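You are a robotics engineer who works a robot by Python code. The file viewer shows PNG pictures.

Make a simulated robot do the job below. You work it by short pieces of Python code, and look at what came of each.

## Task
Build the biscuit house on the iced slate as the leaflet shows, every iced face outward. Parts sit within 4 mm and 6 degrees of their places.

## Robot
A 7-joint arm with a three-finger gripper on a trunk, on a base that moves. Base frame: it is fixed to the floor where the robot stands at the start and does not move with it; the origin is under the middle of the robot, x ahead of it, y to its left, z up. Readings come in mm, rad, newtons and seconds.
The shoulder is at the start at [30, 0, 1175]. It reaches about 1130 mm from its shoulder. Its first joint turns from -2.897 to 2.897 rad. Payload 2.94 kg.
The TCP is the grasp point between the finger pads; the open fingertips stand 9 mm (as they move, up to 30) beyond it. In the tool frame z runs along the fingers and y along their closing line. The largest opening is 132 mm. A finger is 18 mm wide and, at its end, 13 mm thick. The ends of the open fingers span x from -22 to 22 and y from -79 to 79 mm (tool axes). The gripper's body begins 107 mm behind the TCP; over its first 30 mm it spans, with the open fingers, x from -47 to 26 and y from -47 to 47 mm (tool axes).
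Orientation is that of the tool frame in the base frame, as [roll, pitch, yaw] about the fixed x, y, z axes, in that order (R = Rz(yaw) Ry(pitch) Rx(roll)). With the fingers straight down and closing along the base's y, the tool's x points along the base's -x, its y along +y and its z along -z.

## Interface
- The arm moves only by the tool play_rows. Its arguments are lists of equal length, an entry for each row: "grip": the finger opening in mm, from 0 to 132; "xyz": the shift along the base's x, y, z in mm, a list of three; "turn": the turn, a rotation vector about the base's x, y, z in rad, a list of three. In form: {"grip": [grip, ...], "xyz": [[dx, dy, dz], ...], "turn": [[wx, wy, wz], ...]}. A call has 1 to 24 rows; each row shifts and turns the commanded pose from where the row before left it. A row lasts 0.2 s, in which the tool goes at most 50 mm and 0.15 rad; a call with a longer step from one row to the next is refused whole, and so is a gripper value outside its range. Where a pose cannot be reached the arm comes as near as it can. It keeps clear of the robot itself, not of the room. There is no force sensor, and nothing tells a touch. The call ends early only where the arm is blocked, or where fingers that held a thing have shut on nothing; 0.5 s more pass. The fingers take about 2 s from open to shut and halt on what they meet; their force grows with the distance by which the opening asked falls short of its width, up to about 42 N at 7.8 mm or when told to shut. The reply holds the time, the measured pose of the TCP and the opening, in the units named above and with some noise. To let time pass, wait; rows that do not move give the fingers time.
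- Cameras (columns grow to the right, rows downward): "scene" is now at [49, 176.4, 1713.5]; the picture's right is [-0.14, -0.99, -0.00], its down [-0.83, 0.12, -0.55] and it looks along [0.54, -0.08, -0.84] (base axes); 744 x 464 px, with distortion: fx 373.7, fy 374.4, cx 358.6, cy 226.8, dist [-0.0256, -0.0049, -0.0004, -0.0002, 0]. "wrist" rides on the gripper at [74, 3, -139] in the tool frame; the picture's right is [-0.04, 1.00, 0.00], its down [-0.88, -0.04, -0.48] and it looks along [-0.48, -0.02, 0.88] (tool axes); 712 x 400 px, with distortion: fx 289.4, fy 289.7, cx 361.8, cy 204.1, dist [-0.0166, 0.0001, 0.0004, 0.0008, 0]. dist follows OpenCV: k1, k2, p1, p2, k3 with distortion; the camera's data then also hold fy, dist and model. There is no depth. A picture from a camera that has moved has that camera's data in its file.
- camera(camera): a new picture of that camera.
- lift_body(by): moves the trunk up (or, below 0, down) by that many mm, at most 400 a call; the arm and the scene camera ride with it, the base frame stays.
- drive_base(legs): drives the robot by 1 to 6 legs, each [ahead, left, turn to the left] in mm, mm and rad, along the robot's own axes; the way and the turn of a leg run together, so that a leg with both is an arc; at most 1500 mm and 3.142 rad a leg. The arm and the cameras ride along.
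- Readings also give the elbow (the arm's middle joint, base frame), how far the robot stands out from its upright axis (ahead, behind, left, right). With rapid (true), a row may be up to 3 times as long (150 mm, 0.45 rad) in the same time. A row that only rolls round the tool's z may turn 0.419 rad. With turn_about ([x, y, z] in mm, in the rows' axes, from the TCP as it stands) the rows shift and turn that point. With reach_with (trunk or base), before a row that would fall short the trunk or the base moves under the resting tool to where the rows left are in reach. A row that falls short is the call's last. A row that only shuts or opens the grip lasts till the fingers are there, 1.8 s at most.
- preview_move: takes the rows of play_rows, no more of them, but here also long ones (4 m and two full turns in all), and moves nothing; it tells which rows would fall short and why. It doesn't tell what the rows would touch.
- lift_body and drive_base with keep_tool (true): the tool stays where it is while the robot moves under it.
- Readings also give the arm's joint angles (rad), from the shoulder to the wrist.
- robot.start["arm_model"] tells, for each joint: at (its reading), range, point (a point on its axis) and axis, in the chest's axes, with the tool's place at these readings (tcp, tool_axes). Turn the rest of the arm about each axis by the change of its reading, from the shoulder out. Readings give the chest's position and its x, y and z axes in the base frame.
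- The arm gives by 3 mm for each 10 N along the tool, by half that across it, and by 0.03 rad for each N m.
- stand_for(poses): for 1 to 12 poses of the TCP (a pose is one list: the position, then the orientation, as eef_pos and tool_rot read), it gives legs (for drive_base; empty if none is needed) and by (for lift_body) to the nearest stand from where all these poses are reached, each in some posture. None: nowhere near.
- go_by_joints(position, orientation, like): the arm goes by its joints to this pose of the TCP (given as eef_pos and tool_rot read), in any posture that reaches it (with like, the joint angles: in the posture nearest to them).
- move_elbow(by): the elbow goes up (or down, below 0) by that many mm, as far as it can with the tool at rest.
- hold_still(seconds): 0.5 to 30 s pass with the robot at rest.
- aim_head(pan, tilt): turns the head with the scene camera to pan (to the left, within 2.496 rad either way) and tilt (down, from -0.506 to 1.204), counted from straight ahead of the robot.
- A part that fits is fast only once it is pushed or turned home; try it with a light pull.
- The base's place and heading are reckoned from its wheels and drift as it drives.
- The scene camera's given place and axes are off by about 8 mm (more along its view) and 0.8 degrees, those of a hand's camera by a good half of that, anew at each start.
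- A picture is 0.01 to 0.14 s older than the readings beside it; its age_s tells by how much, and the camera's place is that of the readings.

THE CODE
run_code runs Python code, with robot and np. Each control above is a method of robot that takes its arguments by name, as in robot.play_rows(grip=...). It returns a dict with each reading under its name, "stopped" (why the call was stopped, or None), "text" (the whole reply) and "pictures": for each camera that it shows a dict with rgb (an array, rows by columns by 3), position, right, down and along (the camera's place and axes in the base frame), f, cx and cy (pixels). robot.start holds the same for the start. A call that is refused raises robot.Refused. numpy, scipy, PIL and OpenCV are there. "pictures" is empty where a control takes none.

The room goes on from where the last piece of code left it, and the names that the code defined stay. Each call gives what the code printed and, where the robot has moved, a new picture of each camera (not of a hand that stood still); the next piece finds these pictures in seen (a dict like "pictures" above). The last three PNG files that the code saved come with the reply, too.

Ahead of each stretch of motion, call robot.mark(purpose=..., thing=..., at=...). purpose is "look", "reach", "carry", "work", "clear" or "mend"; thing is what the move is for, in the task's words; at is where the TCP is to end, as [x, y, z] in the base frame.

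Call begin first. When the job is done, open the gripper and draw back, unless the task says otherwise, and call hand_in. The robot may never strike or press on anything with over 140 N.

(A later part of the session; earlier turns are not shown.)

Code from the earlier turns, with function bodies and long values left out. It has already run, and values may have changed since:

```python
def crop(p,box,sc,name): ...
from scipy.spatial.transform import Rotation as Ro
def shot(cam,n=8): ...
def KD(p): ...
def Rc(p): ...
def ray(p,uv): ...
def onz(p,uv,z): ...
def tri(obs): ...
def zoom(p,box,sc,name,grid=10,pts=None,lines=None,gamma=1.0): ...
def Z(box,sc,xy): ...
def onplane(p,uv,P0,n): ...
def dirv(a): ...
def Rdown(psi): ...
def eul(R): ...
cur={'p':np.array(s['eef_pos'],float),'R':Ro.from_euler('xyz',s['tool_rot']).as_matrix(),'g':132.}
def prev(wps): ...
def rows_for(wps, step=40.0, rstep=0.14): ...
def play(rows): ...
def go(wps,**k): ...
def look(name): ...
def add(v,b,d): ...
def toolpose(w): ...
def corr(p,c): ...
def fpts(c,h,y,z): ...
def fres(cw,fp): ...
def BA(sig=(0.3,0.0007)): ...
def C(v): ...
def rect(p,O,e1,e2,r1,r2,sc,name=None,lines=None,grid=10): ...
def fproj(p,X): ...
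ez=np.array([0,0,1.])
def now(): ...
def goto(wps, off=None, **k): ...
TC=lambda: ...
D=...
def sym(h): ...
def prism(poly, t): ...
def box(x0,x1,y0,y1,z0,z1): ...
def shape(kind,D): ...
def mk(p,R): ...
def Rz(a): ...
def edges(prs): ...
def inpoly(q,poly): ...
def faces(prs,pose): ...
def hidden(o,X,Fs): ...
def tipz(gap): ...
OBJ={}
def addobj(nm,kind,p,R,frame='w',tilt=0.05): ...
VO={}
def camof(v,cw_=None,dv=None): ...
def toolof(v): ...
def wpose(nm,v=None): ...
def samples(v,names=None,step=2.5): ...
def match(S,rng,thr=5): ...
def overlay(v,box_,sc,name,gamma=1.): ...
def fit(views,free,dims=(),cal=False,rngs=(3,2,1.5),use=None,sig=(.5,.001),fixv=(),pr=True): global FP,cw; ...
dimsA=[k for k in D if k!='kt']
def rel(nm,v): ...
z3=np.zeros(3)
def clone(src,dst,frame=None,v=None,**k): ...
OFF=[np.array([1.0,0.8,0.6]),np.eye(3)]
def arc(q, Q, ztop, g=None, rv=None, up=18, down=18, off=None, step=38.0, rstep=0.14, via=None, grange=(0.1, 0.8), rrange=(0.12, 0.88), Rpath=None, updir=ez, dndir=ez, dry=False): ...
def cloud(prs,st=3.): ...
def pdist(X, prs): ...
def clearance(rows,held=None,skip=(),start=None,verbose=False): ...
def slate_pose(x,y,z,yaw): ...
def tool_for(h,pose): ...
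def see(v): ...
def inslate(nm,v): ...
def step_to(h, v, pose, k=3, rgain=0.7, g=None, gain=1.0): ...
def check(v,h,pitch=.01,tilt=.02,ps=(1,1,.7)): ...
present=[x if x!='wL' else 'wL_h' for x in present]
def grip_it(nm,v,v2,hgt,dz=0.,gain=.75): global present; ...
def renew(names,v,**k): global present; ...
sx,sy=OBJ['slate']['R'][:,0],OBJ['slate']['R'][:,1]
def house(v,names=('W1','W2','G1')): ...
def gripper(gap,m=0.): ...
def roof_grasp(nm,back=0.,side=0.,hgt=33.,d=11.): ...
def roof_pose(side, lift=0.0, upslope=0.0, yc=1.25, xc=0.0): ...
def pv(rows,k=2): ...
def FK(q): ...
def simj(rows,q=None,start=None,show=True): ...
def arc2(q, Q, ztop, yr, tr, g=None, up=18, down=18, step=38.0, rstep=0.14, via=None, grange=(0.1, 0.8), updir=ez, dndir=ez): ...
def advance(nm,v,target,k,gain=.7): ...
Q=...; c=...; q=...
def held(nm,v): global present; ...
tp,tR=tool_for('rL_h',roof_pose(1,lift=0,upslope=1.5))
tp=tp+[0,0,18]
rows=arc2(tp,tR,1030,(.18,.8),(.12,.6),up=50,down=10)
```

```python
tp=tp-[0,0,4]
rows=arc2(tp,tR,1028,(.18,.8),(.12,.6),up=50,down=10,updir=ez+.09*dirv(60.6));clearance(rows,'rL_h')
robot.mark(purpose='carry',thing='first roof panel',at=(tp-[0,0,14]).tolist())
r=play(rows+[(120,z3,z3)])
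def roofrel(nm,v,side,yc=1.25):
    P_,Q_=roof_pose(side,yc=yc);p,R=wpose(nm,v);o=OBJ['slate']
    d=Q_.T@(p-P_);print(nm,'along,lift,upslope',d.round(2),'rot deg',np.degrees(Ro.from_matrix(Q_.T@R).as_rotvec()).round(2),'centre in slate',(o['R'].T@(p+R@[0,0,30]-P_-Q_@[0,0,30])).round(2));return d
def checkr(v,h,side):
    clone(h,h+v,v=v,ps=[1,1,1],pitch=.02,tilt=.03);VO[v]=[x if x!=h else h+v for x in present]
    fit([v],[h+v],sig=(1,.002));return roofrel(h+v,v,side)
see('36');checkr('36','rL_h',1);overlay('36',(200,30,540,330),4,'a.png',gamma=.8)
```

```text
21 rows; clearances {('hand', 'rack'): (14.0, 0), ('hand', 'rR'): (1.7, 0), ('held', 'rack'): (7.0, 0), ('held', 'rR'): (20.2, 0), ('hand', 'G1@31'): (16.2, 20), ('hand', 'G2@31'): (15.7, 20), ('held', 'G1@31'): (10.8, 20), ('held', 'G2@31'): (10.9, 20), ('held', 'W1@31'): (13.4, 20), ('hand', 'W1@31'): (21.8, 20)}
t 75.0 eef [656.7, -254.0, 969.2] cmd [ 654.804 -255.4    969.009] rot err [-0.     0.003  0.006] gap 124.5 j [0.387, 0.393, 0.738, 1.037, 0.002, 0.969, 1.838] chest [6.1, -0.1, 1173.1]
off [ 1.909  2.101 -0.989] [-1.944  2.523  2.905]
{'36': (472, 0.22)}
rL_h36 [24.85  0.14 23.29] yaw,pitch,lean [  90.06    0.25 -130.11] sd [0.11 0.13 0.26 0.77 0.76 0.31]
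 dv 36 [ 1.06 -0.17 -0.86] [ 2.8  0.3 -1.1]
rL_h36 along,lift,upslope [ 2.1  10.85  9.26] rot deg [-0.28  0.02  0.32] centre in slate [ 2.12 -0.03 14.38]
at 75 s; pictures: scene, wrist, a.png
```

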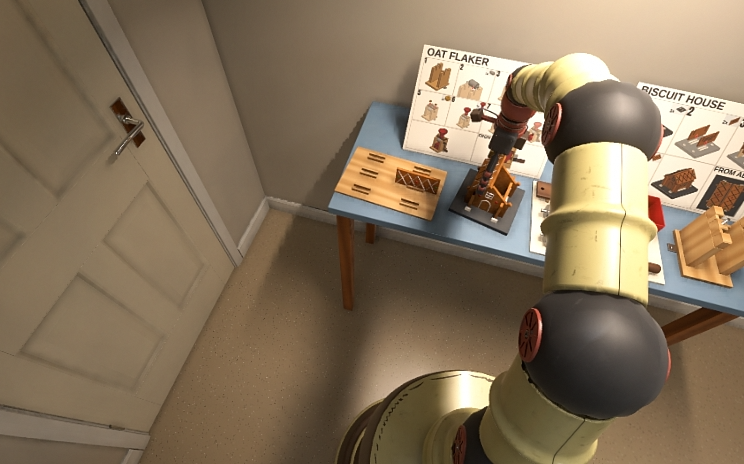

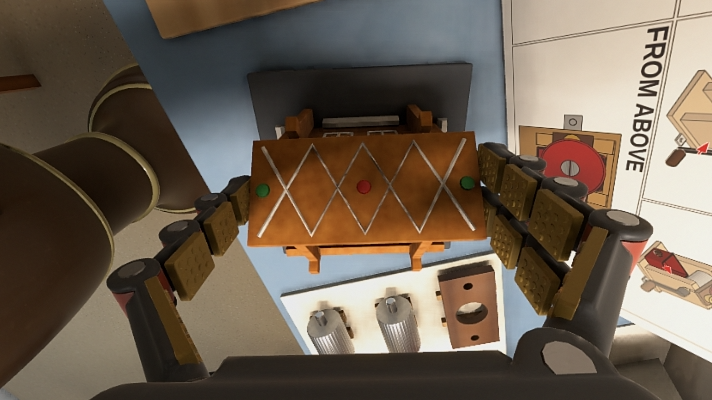

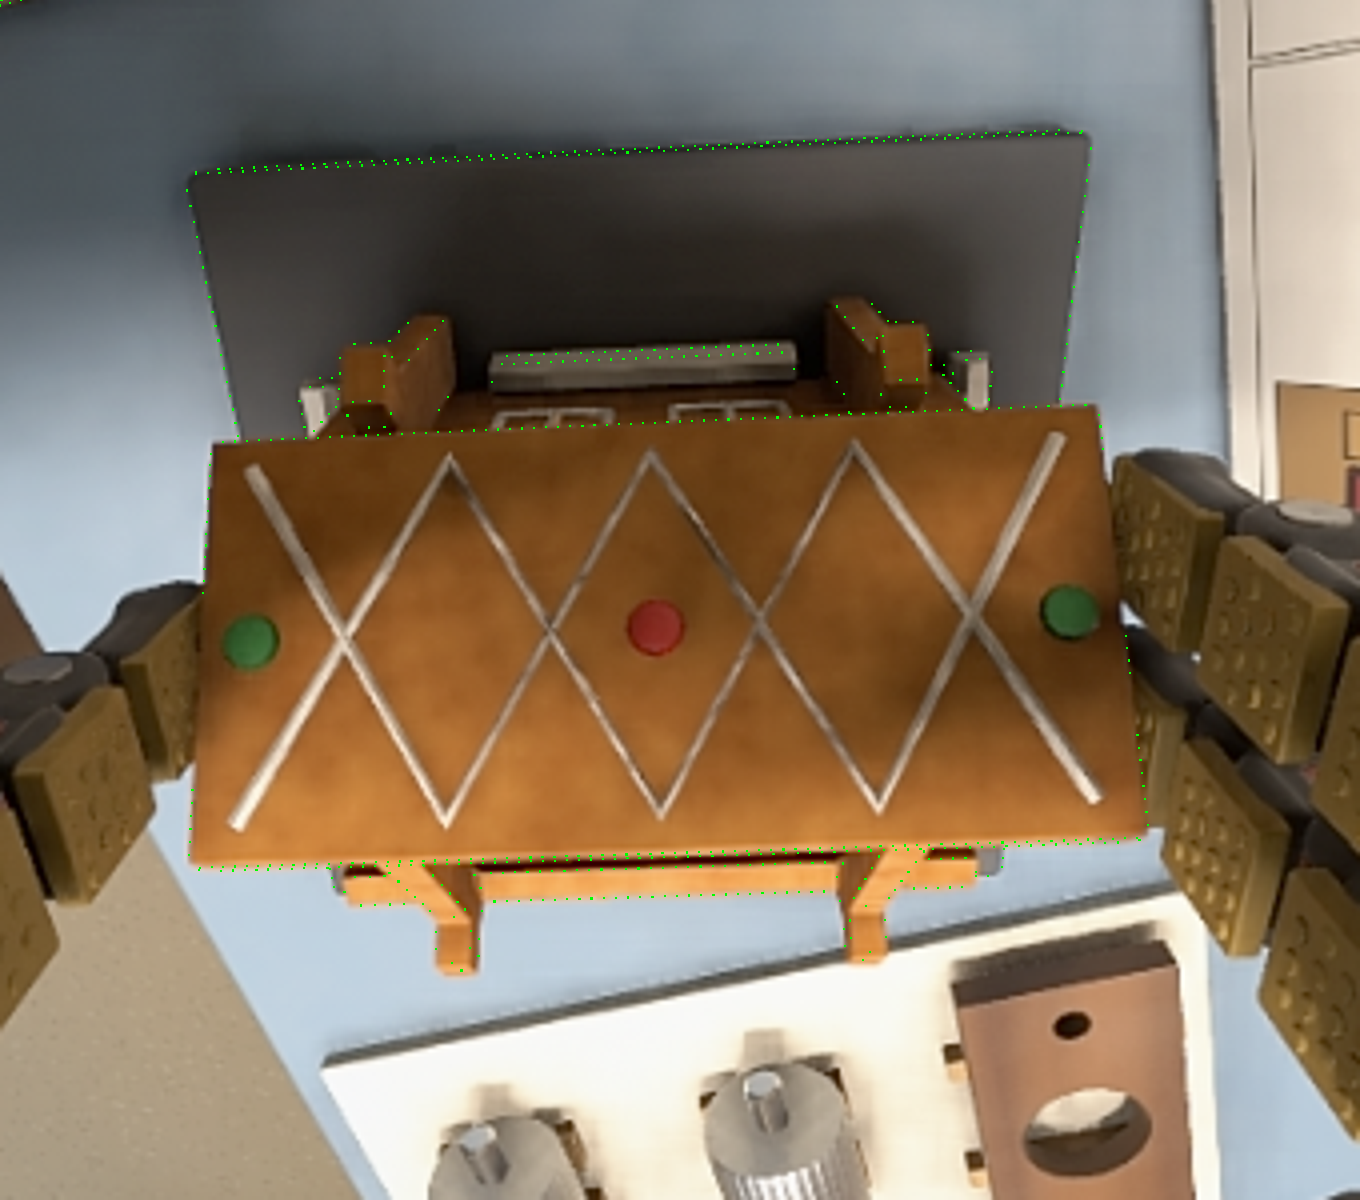

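```python
r=play(step_to('rL_h36','36',roof_pose(1,lift=2.2,upslope=2.7),k=3,gain=.8,rgain=.5))
see('37');d=checkr('37','rL_h',1)
r=play(step_to('rL_h37','37',roof_pose(1,lift=0.,upslope=.8),k=2,gain=.8,rgain=.3))
see('38');d=checkr('38','rL_h',1);overlay('38',(200,30,540,330),4,'a.png',gamma=.8)
```

```text
t 76.1 eef [653.4, -253.0, 959.3] cmd [ 653.179 -254.745  958.104] rot err [0.001 0.003 0.004] gap 124.5 j [0.391, 0.394, 0.749, 1.045, 0.009, 0.951, 1.831] chest [6.2, -0.4, 1173.1]
off [ 1.531  1.747 -0.091] [-0.757  3.267  5.084]
{'37': (509, 0.21)}
rL_h37 [24.84  0.19 23.3 ] yaw,pitch,lean [  90.12    0.19 -130.14] sd [0.1  0.14 0.26 0.79 0.79 0.31]
 dv 37 [-0.04 -0.51 -0.31] [ 2.6  1.4 -0.2]
rL_h37 along,lift,upslope [-1.01  2.21  3.08] rot deg [-0.13  0.22  0.05] centre in slate [-0.9  -0.9   3.72]
t 77.0 eef [654.5, -253.3, 957.2] cmd [ 653.941 -255.023  954.929] rot err [0.001 0.005 0.004] gap 124.5 j [0.389, 0.401, 0.747, 1.04, 0.007, 0.951, 1.834] chest [6.1, -0.1, 1173.1]
off [1.609 1.902 1.929] [-0.068  3.962  2.886]
{'38': (512, 0.2)}
rL_h38 [24.83  0.19 23.35] yaw,pitch,lean [  90.12    0.16 -130.16] sd [0.1  0.15 0.24 0.79 0.83 0.31]
 dv 38 [-0.21 -1.11  0.22] [3.1 0.6 1.2]
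rL_h38 along,lift,upslope [-0.27  1.14  1.37] rot deg [-0.13  0.18 -0.05] centre in slate [-0.18 -0.27  1.81]
at 77 s; pictures: scene, wrist, a.png
```

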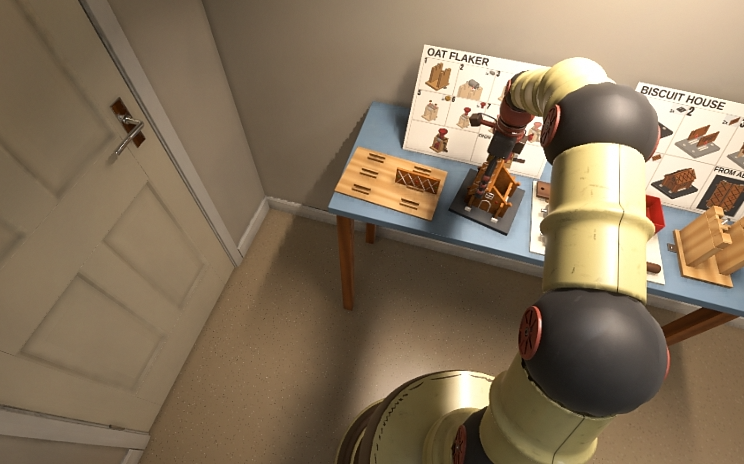

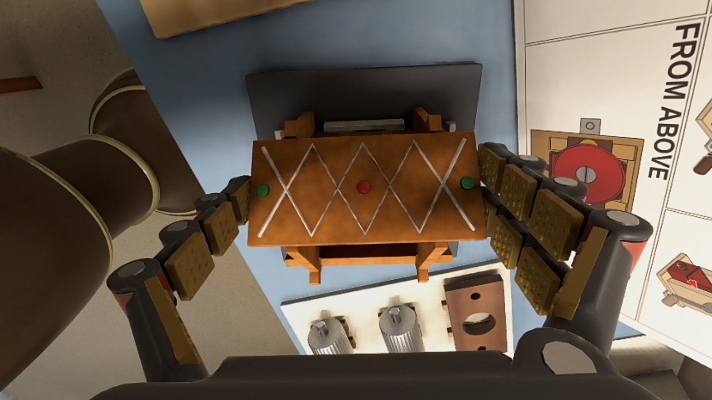

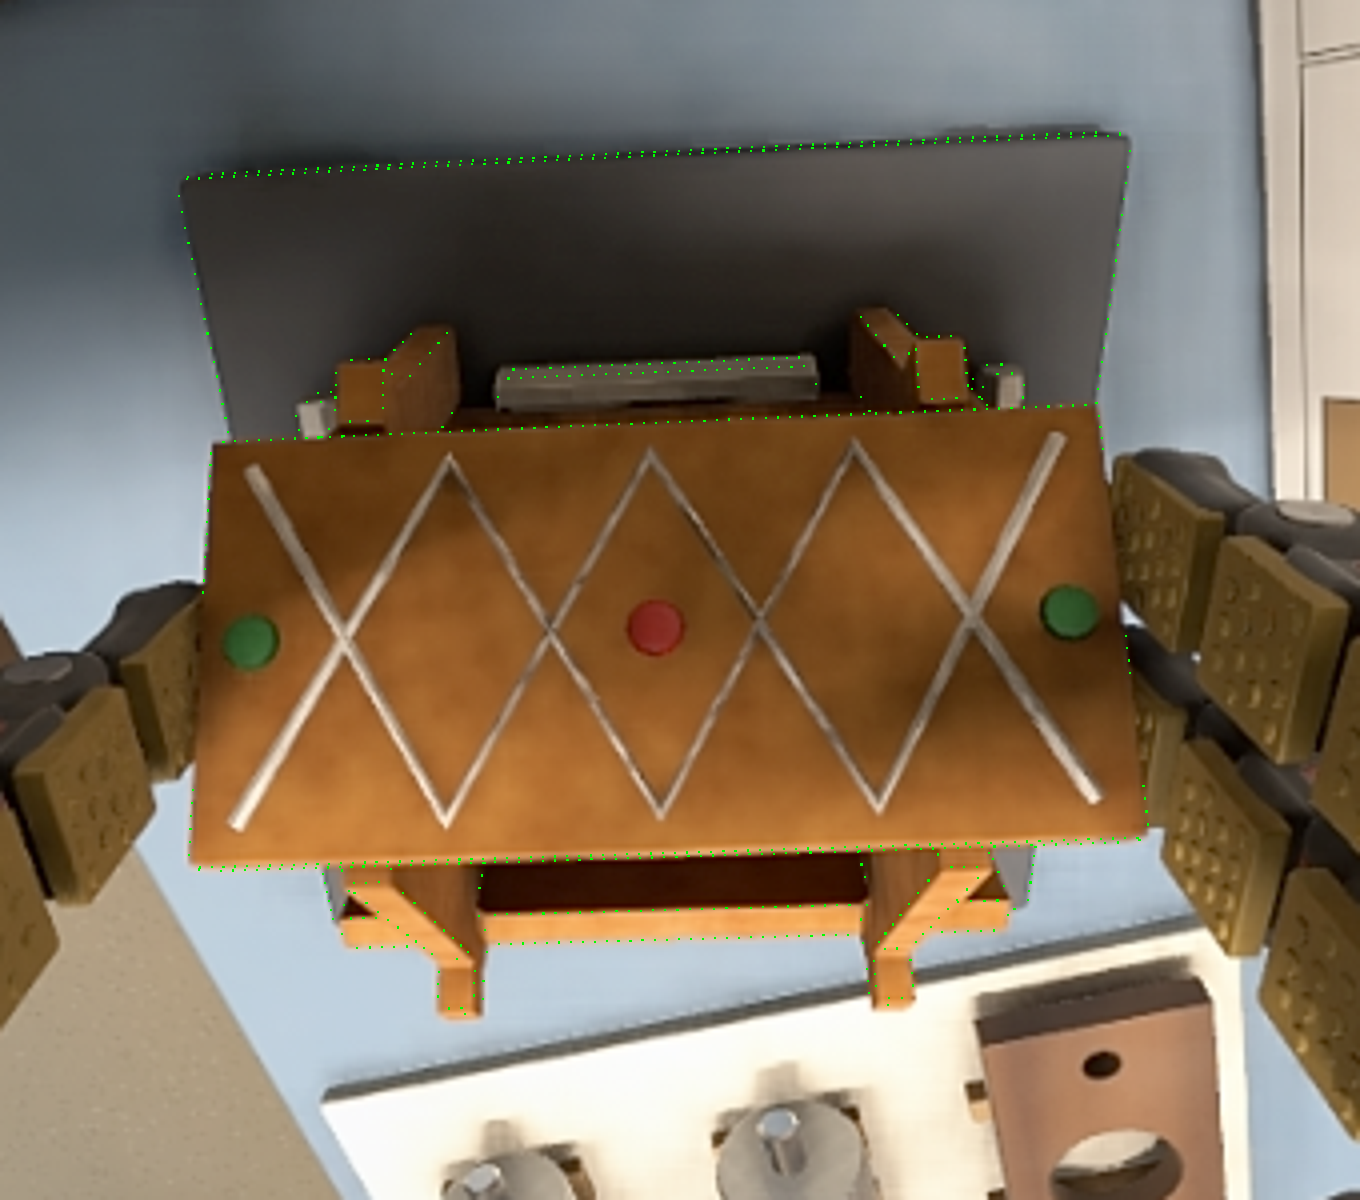

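```python
robot.mark(purpose='clear',thing='first roof panel',at=(cur['p']+[0,0,1]).tolist())
r=play([(132,z3,z3)])
present.remove('rL_h');addobj('R1','r',*roof_pose(1,lift=.5,upslope=.3),tilt=.02);present.append('R1');OBJ['R1']['ps']=[2,2,2]
see('39');fit(['39'],['R1'],sig=(1,.002));roofrel('R1','39',1);overlay('39',(200,30,540,330),4,'a.png',gamma=.8)
q,Q=rel('R1','39');print(q+Q@[0,0,33])
OFF[0]=np.array([1.2,2.5,-1.])
tp,tR=roof_grasp('rR',back=24);gp,_=roof_grasp('rR');print(tp)
rows=arc2(tp,tR,1005,(.14,.85),(.3,.92),up=36,down=12,dndir=np.array([-.6,.1,.8]));clearance(rows);simj(rows);print(pv(rows))
```

```text
t 78.0 eef [653.8, -253.6, 955.4] cmd [ 653.941 -255.023  954.929] rot err [0.001 0.006 0.003] gap 131.9 j [0.389, 0.394, 0.77, 1.019, 0.009, 0.958, 1.834] chest [6.1, -0.3, 1173.1]
off [ 2.068  2.283 -0.303] [2.371 4.036 4.156]
{'39': (554, 0.21)}
R1 [ 671.14 -233.03  933.04] yaw,pitch,lean [-37.95   0.06  50.06] sd [0.14 0.15 0.24 0.61 0.71 0.31]
 dv 39 [-0.05 -0.38 -0.84] [ 4.4  1.1 -0.2]
R1 along,lift,upslope [-0.02  1.25  1.28] rot deg [ 0.06  0.03 -0.06] centre in slate [ 0.   -0.2   1.76]
[-0.583  0.054  1.255]
[694.79  -71.026 915.681]
19 rows; clearances {('hand', 'W1@31'): (17.7, 0), ('hand', 'G1@31'): (21.6, 0), ('hand', 'G2@31'): (22.2, 0), ('hand', 'R1'): (3.2, 0), ('hand', 'rR'): (3.2, 18), ('hand', 'rack'): (26.7, 18)}
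j5 [ 0.01  0.01  0.01  0.01  0.01 -0.06 -0.15 -0.23 -0.32 -0.42 -0.52 -0.64
 -0.78 -0.94 -1.13 -1.35 -1.6  -1.71 -1.72] 
j6 [0.98 1.01 1.02 1.01 1.   0.99 0.96 0.92 0.88 0.82 0.77 0.7  0.64 0.57
 0.5  0.42 0.41 0.43 0.43] 
j7 [1.83 1.84 1.76 1.65 1.54 1.5  1.48 1.47 1.47 1.47 1.49 1.53 1.58 1.65
 1.74 1.84 2.02 2.11 2.12] 
end [-0.05 -0.22  1.69  0.94 -1.72  0.43  2.12]
every row is in reach
at 78 s; pictures: scene, wrist, a.png
```

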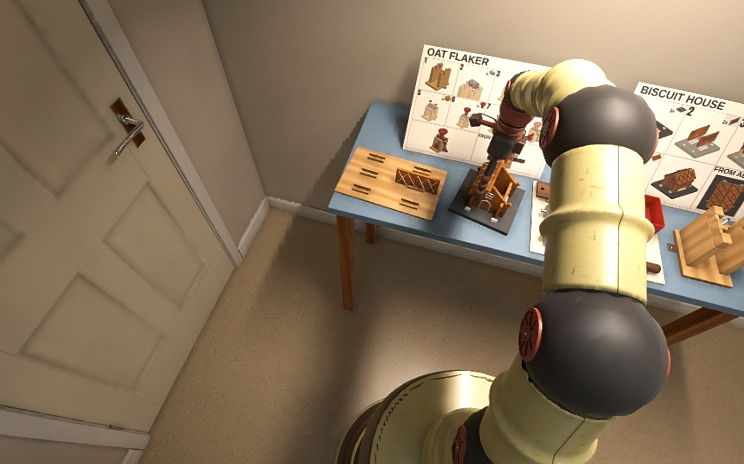

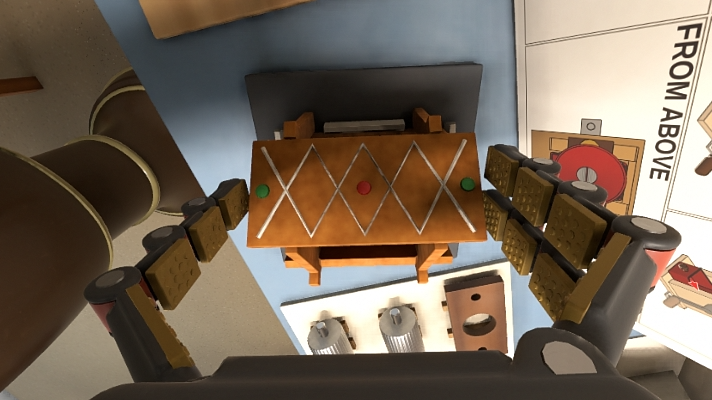

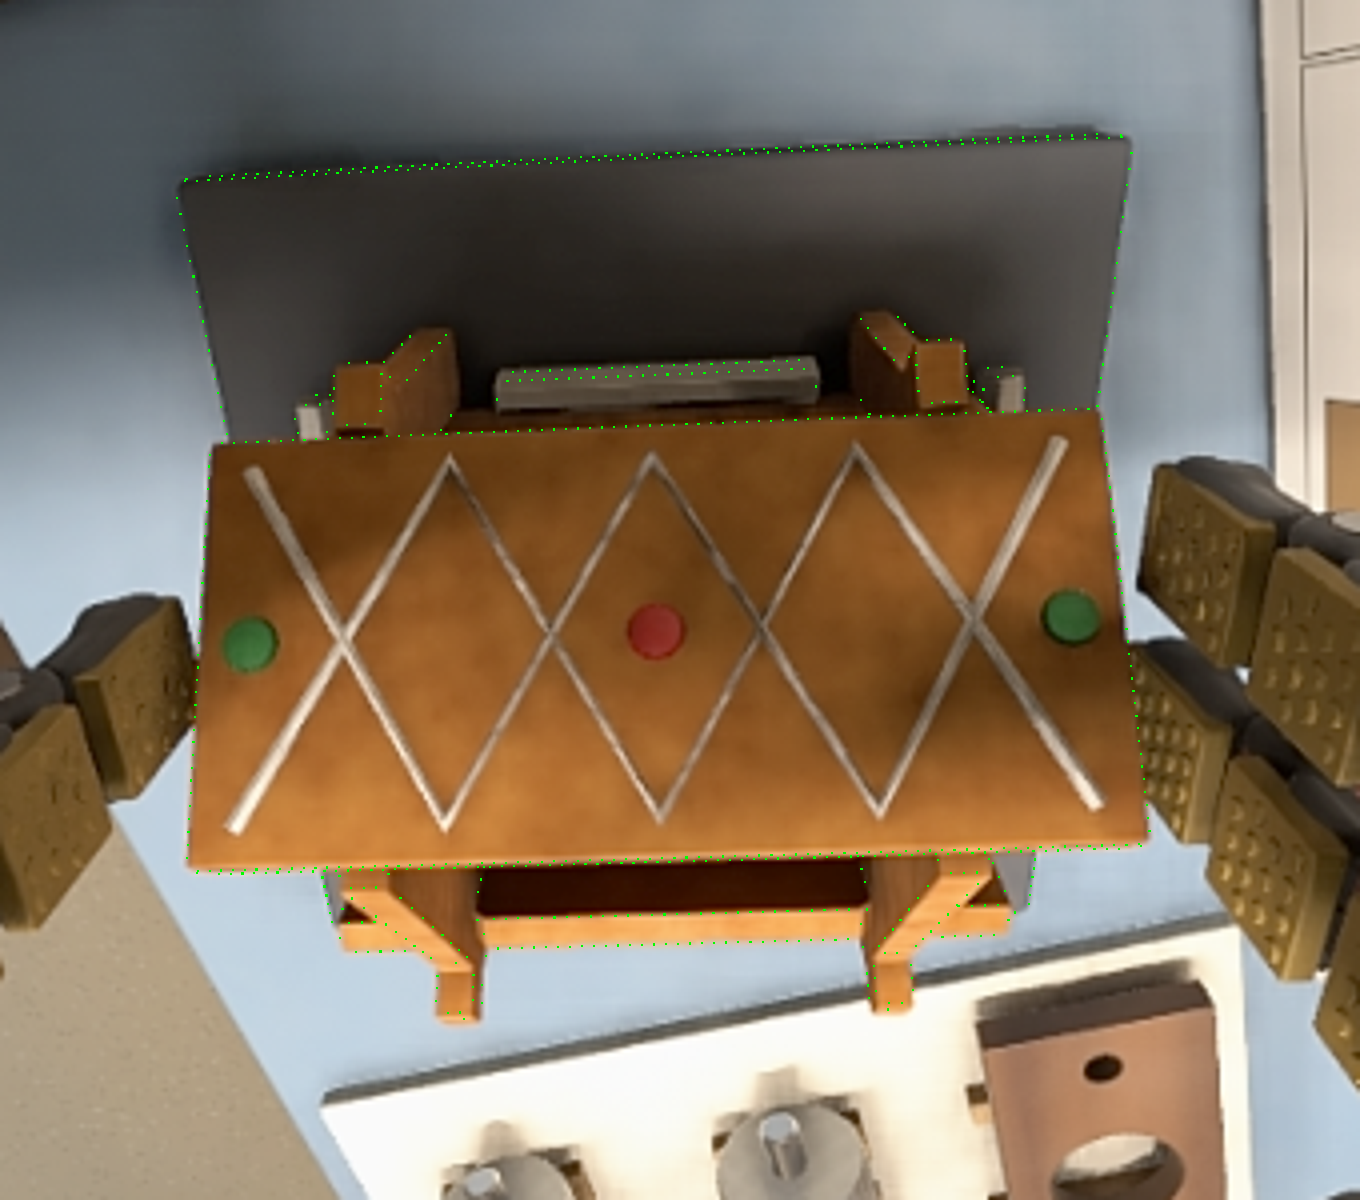

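```python
tp,tR=roof_grasp('rR',back=36)
rows=arc2(tp,tR,1005,(.15,.85),(.3,.92),up=36,down=10,dndir=np.array([-.55,.05,.8]));clearance(rows);t_=pv(rows);print(t_)
if t_.startswith('every'):
    robot.mark(purpose='reach',thing='second roof panel',at=gp.tolist())
    r=play(rows+[(132,z3,z3)])
    see('40');fr=renew(['R1','rR'],'40');fit(['40'],fr,rngs=(4,3,2,1.5),sig=(1,.002));overlay('40',(0,60,520,350),3,'a.png',gamma=.7)
    roofrel(fr[0],'40',1);q,Q=rel(fr[1],'40');print(q+Q@[0,0,33],Q)
```

```text
19 rows; clearances {('hand', 'W1@31'): (17.7, 0), ('hand', 'G1@31'): (21.6, 0), ('hand', 'G2@31'): (22.2, 0), ('hand', 'R1'): (3.2, 0), ('hand', 'rR'): (9.5, 18), ('hand', 'rack'): (34.4, 18)}
every row is in reach
t 82.9 eef [684.5, -69.2, 925.9] cmd [685.556 -69.01  924.367] rot err [-0.002  0.001 -0.002] gap 131.9 j [-0.066, -0.208, 1.588, 1.084, -1.808, 0.449, 2.229] chest [4.3, 0.4, 1175.3]
off [-0.235 -0.258  1.599] [-1.274 -0.087 -2.119]
{'40': (1073, 0.23)}
R1@40 [ 672.26 -233.54  932.62] yaw,pitch,lean [-36.25  -0.96  50.53] sd [0.43 1.36 0.48 0.71 0.72 1.16]
rR@40 [712.02 -81.49 866.01] yaw,pitch,lean [60.38 -0.01 -0.81] sd [0.18 0.17 0.07 0.23 0.39 0.35]
 dv 40 [-0.9  -0.9  -0.91] [-1.3 -1.8 -1.1]
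R1@40 along,lift,upslope [1.19 1.11 0.79] rot deg [0.55 0.69 1.82] centre in slate [ 1.55 -0.07  1.14]
[ 0.821  2.974 39.665] [[-0.003  0.652 -0.758]
 [ 1.     0.004  0.   ]
 [ 0.003 -0.758 -0.652]]
at 83 s; pictures: scene, wrist, a.png
```

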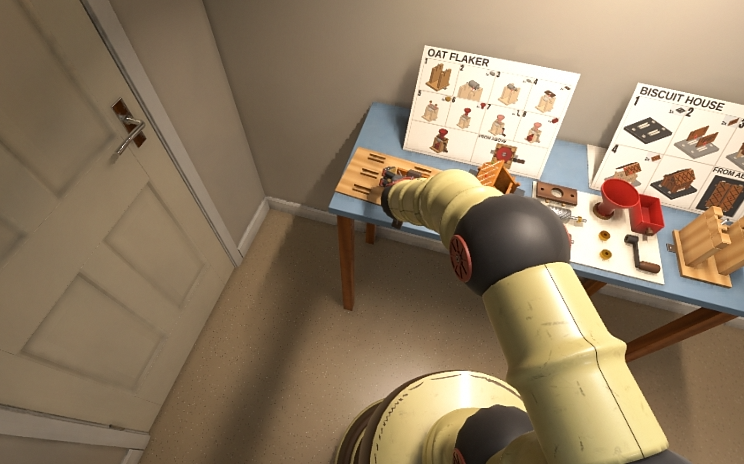

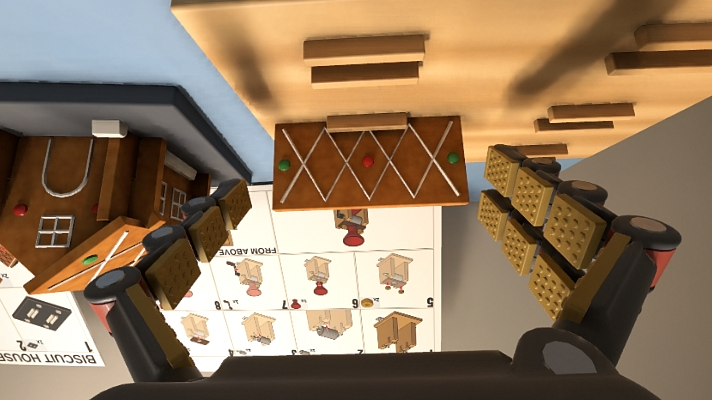

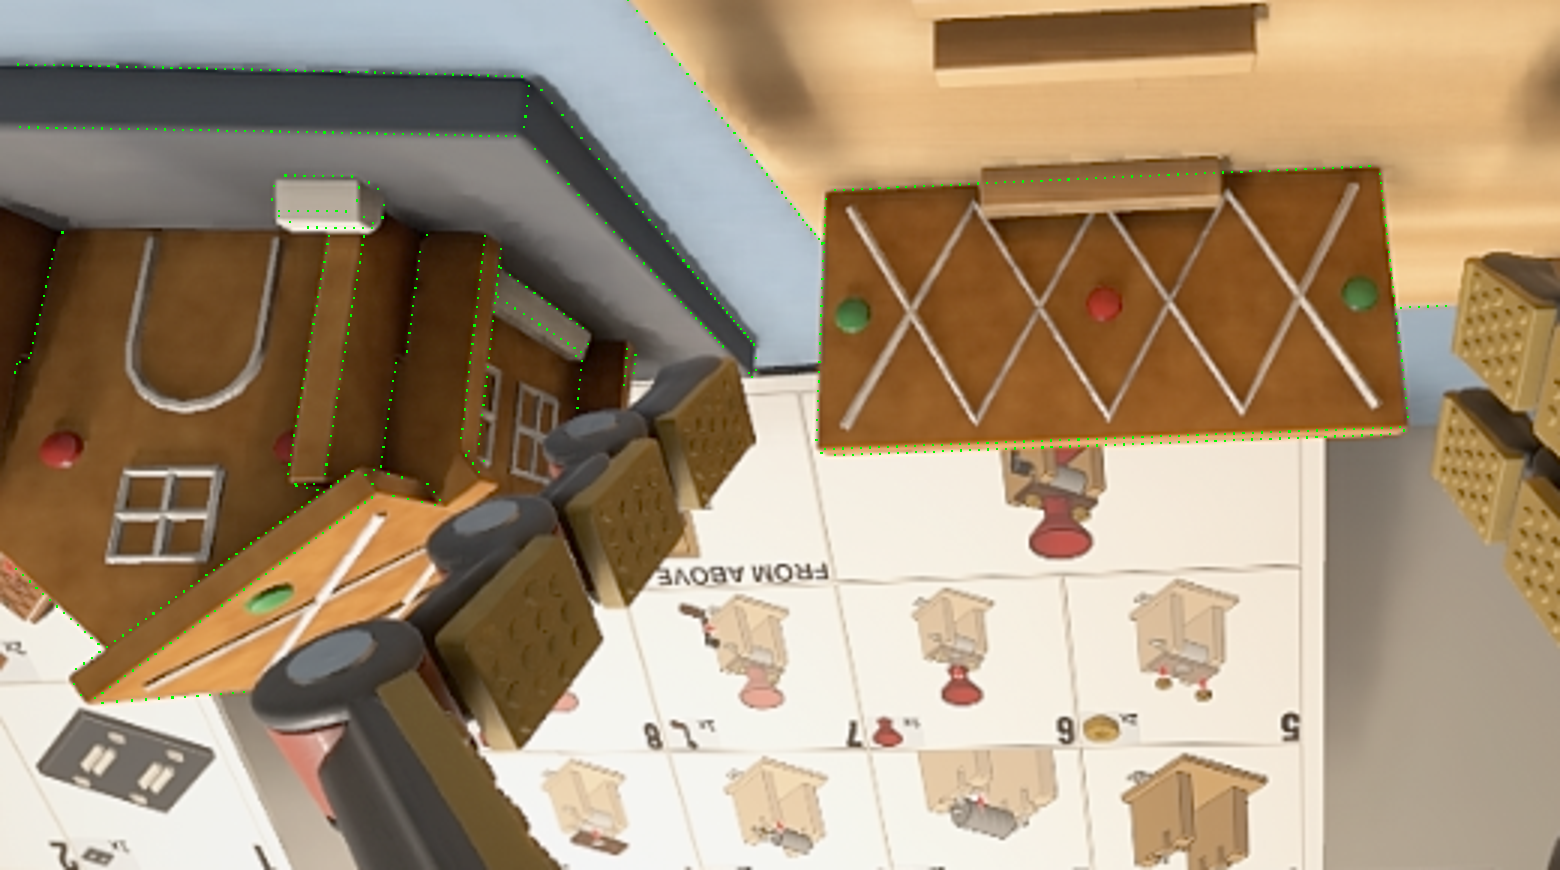

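```python
nm=fr[1]
r=play(advance(nm,'40',np.array([0,0,23]),2,gain=.75))
see('41');fit(['41'],[],sig=(1,.002));q,Q=rel(nm,'41');c=q+Q@[0,0,33];print(c)
if abs(c[1])<2.5:
    r=play(advance(nm,'41',np.array([0,0,1.2]),4))
    see('42');fit(['42'],[],sig=(1,.002));q,Q=rel(nm,'42');c=q+Q@[0,0,33];print(c,Q)
    overlay('42',(150,100,600,350),3,'b.png',gamma=.8)
    if abs(c[1])<2.2 and abs(c[0])<3 and abs(c[2]-1.2)<2.5:
        r=play([(120,z3,z3),(120,z3,z3)])
        see('43');held(nm,'43');overlay('43',(150,100,600,350),3,'a.png',gamma=.8)
```

```text
t 83.8 eef [695.7, -72.8, 914.4] cmd [697.457 -73.143 913.215] rot err [-0.002  0.001 -0.002] gap 131.9 j [-0.058, -0.15, 1.59, 1.026, -1.817, 0.445, 2.234] chest [4.8, 0.5, 1175.3]
off [0.246 1.52  1.983] [-1.82  -0.761 -3.904]
{'41': (895, 0.27)}
 dv 41 [-1.44 -1.57 -0.11] [-2.8 -3.1  0. ]
[-0.254 -0.695 22.463]
t 85.0 eef [711.7, -80.3, 900.4] cmd [711.528 -81.633 899.713] rot err [-0.002  0.001 -0.002] gap 131.9 j [-0.04, -0.084, 1.595, 0.955, -1.836, 0.433, 2.239] chest [4.7, 0.9, 1175.6]
off [ 0.008  1.179 -0.21 ] [-1.133  0.297 -4.307]
{'42': (864, 0.32)}
 dv 42 [-1.24 -0.49 -0.5 ] [-1.  -3.5  0.1]
[-0.755 -0.019  0.809] [[-0.003  0.652 -0.758]
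 [ 1.     0.004 -0.001]
 [ 0.003 -0.758 -0.652]]
t 86.8 eef [709.9, -80.9, 901.5] cmd [711.528 -81.633 899.713] rot err [-0.003  0.001 -0.004] gap 124.7 j [-0.04, -0.082, 1.592, 0.956, -1.834, 0.433, 2.236] chest [4.3, 1.0, 1175.8]
off [-0.68   2.44   1.235] [-4.177  1.007 -3.851]
{'43': (795, 0.34)}
 dv 43 [-1.9  -1.29  0.06] [-0.6 -4.7 -0.7]
expected [24.228 -0.232 23.308]
{'43': (861, 0.29)}
rR@40_h [24.23  0.23 22.85] yaw,pitch,lean [  90.16   -0.21 -130.01] sd [0.11 0.16 0.26 0.82 0.87 0.3 ]
 dv 43 [-1.92 -1.27  0.02] [-0.9 -4.9 -0.8]
[-1.048  0.245  1.634] [[-0.003  0.643 -0.766]
 [ 1.     0.005  0.   ]
 [ 0.004 -0.766 -0.643]]
at 87 s; pictures: scene, wrist, b.png, a.png
```

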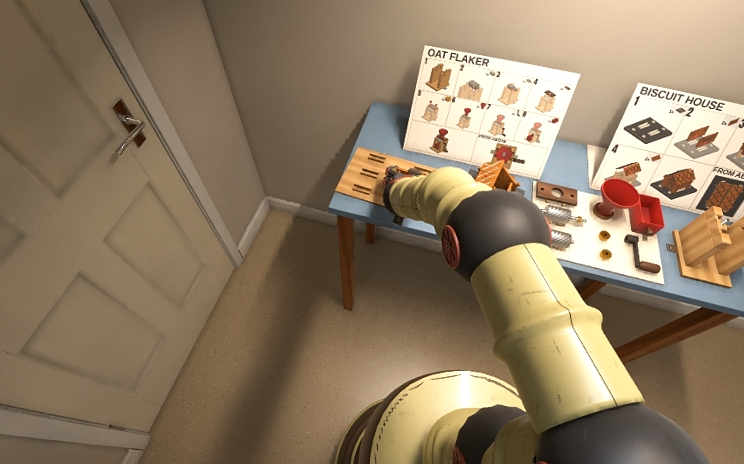

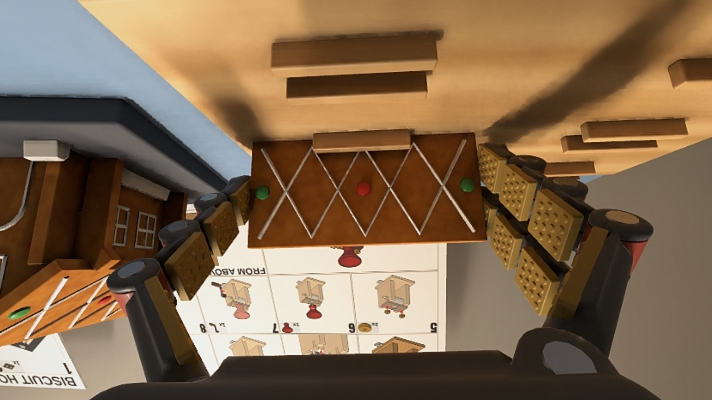

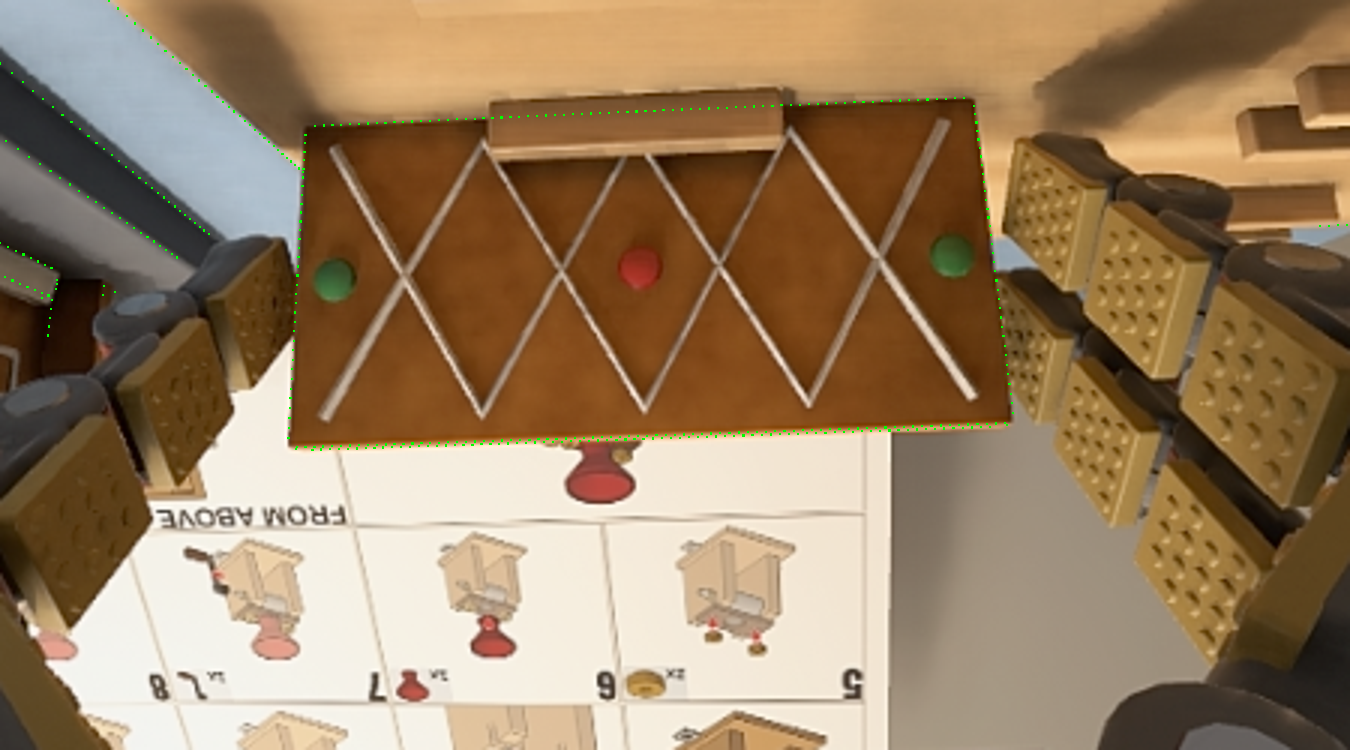

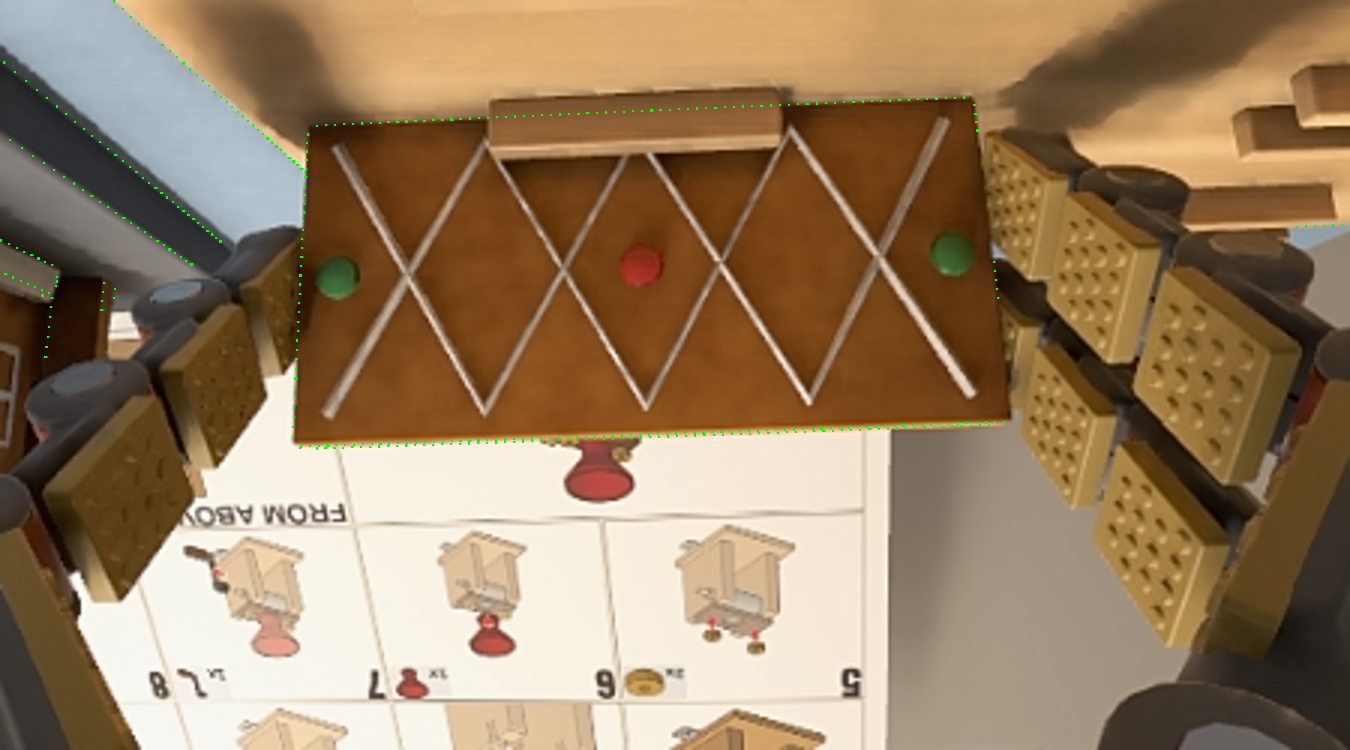

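```python
h=nm+'_h';OFF[0]=np.array([0.3,1.5,0.3])
tp,tR=tool_for(h,roof_pose(-1,lift=0,upslope=0));tp=tp+[0,0,16];print(tp,tR)
rows=arc2(tp,tR,1030,(.32,.88),(.09,.5),up=50,down=8);clearance(rows,h);simj(rows);t_=pv(rows,1);print(t_)
```

```text
[ 623.65  -294.375  970.102] [[-0.613 -0.79  -0.003]
 [-0.79   0.613  0.002]
 [ 0.     0.004 -1.   ]]
19 rows; clearances {('hand', 'rack'): (11.6, 0), ('held', 'rack'): (5.6, 0), ('held', 'R1@40'): (13.8, 18), ('held', 'G1@31'): (11.0, 18), ('held', 'G2@31'): (10.9, 18), ('hand', 'R1@40'): (5.3, 17), ('hand', 'G1@31'): (16.6, 18), ('hand', 'G2@31'): (15.5, 18), ('held', 'W2@31'): (14.2, 18), ('hand', 'W2@31'): (22.1, 18)}
j5 [-1.81 -1.74 -1.42 -0.99 -0.49 -0.22 -0.07 -0.    0.01  0.01  0.01  0.
  0.    0.    0.    0.    0.    0.    0.  ] 
j6 [0.42 0.41 0.34 0.31 0.4  0.52 0.63 0.75 0.88 0.97 0.97 0.96 0.96 0.96
 0.96 0.95 0.92 0.89 0.86] 
j7 [ 2.21  2.13  1.82  1.38  0.87  0.51  0.24  0.05 -0.1  -0.23 -0.4  -0.56
 -0.73 -0.9  -1.07 -1.24 -1.37 -1.38 -1.38] 
end [ 0.47  0.62  0.21  1.45  0.    0.86 -1.38]
every row is in reach
at 87 s; pictures: scene, wrist
```

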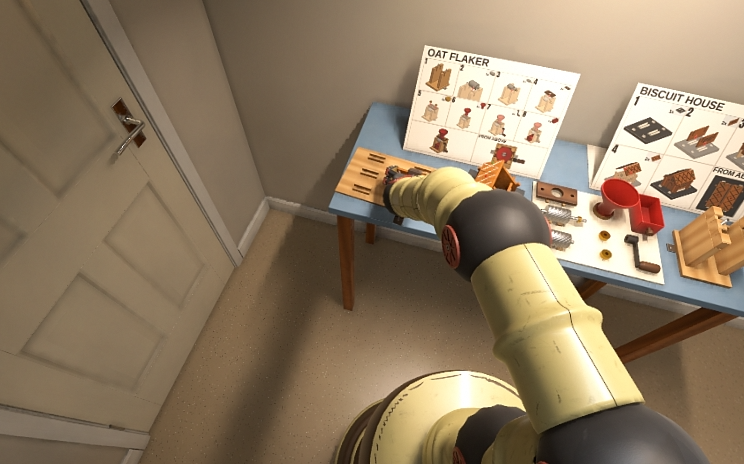

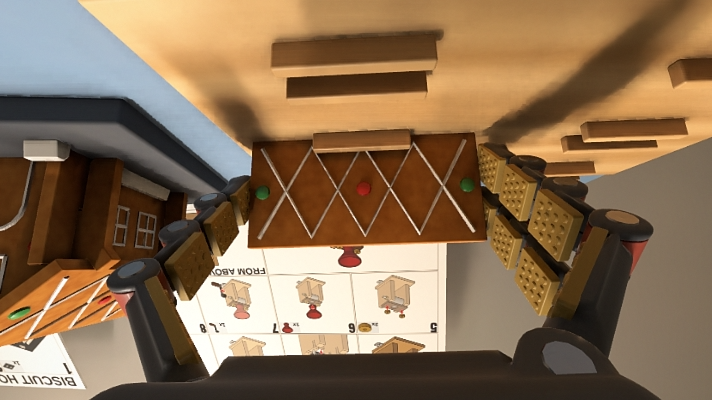

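```python
tp,tR=tool_for(h,roof_pose(-1,lift=16,upslope=7))
rows=arc2(tp,tR,1030,(.32,.88),(.09,.52),up=50,down=8,rstep=.12,dndir=ez-.2*sy);clearance(rows,h);t_=pv(rows,1);print(t_)
if t_.startswith('every'):
    robot.mark(purpose='carry',thing='second roof panel',at=tool_for(h,roof_pose(-1,lift=1,upslope=1))[0].tolist())
    r=play(rows+[(120,z3,z3)])
    present=[x if not x.startswith('R1') else 'R1' for x in present]
    see('44');d=checkr('44',h,-1);overlay('44',(200,30,540,330),4,'a.png',gamma=.8)
```

```text
22 rows; clearances {('hand', 'rack'): (11.5, 0), ('held', 'rack'): (5.4, 0), ('held', 'R1@40'): (17.7, 21), ('held', 'G1@31'): (10.2, 21), ('held', 'G2@31'): (10.2, 21), ('hand', 'R1@40'): (10.4, 21), ('hand', 'G1@31'): (16.9, 21), ('hand', 'G2@31'): (15.6, 21), ('held', 'W2@31'): (17.7, 21), ('hand', 'W2@31'): (22.9, 21)}
every row is in reach
t 92.4 eef [621.5, -299.1, 970.1] cmd [ 620.324 -299.757  970.559] rot err [0.001 0.003 0.004] gap 124.7 j [0.471, 0.579, 0.264, 1.442, 0.003, 0.857, -1.389] chest [7.0, -2.1, 1175.7]
off [-0.174  2.554 -1.21 ] [1.692 2.818 4.356]
{'44': (662, 0.2)}
rR@40_h44 [24.3   0.13 22.68] yaw,pitch,lean [  90.04    0.09 -129.6 ] sd [0.1  0.12 0.26 0.72 0.71 0.27]
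 dv 44 [-0.83  0.94 -0.36] [-0.9  0.2  1.4]
rR@40_h44 along,lift,upslope [-0.06 14.92  7.32] rot deg [0.48 0.04 0.61] centre in slate [ 0.03 -3.82 15.94]
at 92 s; pictures: scene, wrist, a.png
```

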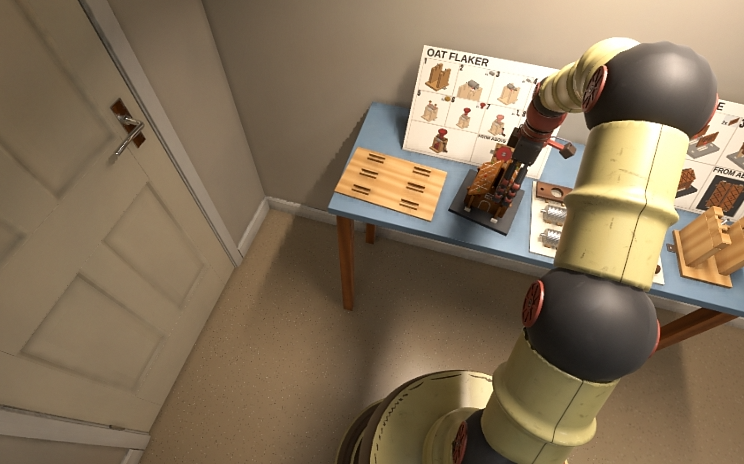

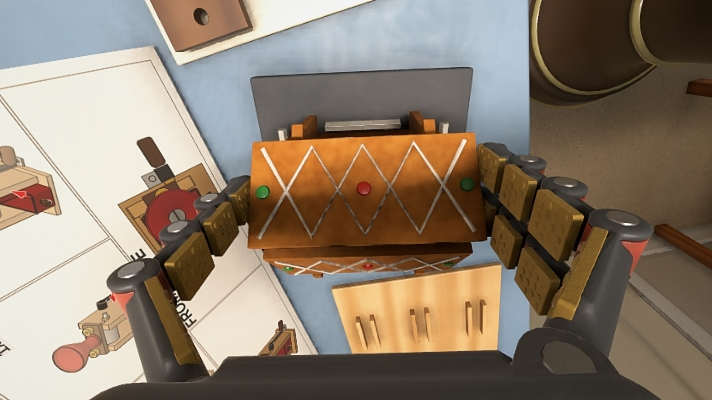

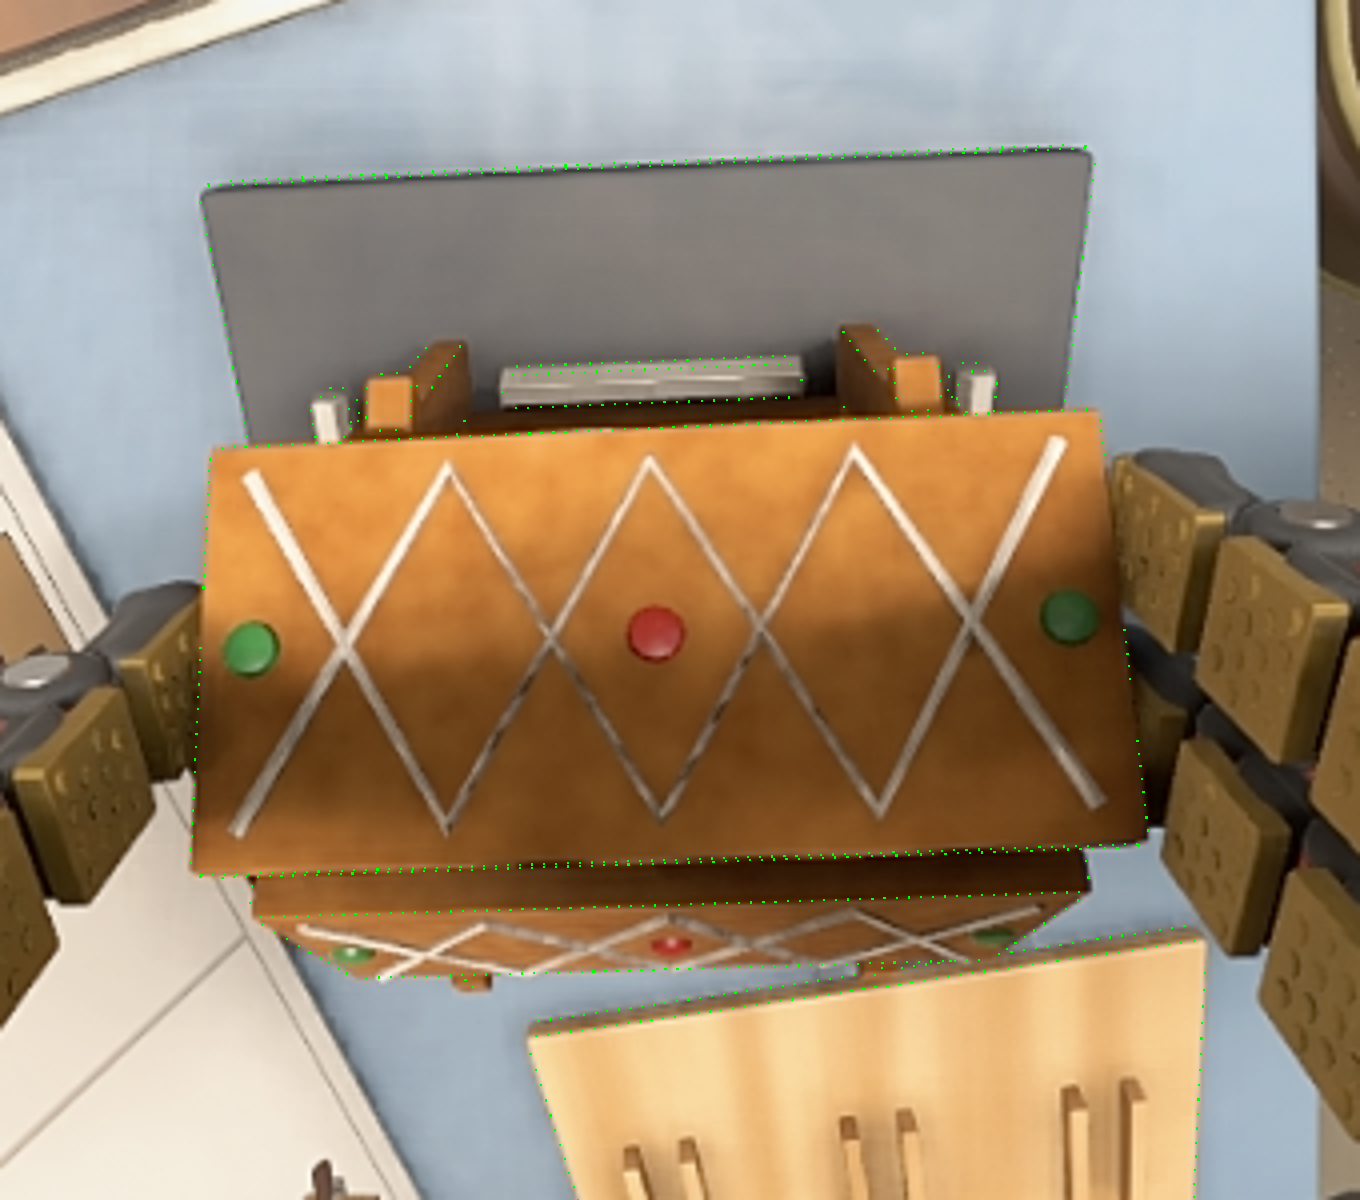

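```python
r=play(step_to(h+'44','44',roof_pose(-1,lift=3.2,upslope=2.6),k=3,gain=.8,rgain=.6))
see('45');d=checkr('45',h,-1)
r=play(step_to(h+'45','45',roof_pose(-1,lift=.5,upslope=.4),k=2,gain=.8,rgain=.3))
see('46');d=checkr('46',h,-1);overlay('46',(200,30,540,330),4,'a.png',gamma=.8)
```

```text
t 93.3 eef [621.4, -296.1, 957.5] cmd [ 622.15  -297.35   958.669] rot err [0.001 0.001 0.002] gap 124.7 j [0.468, 0.588, 0.274, 1.445, 0.007, 0.831, -1.381] chest [7.3, -2.4, 1175.7]
off [-0.309  1.935 -0.834] [ 2.373  1.422 -0.978]
{'45': (757, 0.22)}
rR@40_h45 [24.28  0.14 22.66] yaw,pitch,lean [  90.04    0.01 -129.52] sd [0.1  0.12 0.26 0.73 0.73 0.28]
 dv 45 [-0.4   1.14  0.46] [-1.5  0.2  1.5]
rR@40_h45 along,lift,upslope [0.25 3.52 1.79] rot deg [ 0.23 -0.13 -0.03] centre in slate [-0.18 -0.81  3.76]
t 94.0 eef [621.4, -296.4, 956.9] cmd [ 622.702 -296.93   955.487] rot err [-0.002  0.002  0.001] gap 124.7 j [0.466, 0.59, 0.274, 1.443, 0.007, 0.826, -1.379] chest [7.1, -2.1, 1175.8]
off [-0.859  2.097  1.229] [-0.442  0.384 -0.201]
{'46': (748, 0.2)}
rR@40_h46 [24.25  0.14 22.62] yaw,pitch,lean [  90.03    0.04 -129.52] sd [0.1  0.12 0.26 0.73 0.73 0.27]
 dv 46 [-0.71  1.33  0.59] [-1.5  0.1  0.8]
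rR@40_h46 along,lift,upslope [0.22 2.23 1.63] rot deg [ 0.25 -0.02 -0.09] centre in slate [-0.21 -0.1   2.65]
at 94 s; pictures: scene, wrist, a.png
```

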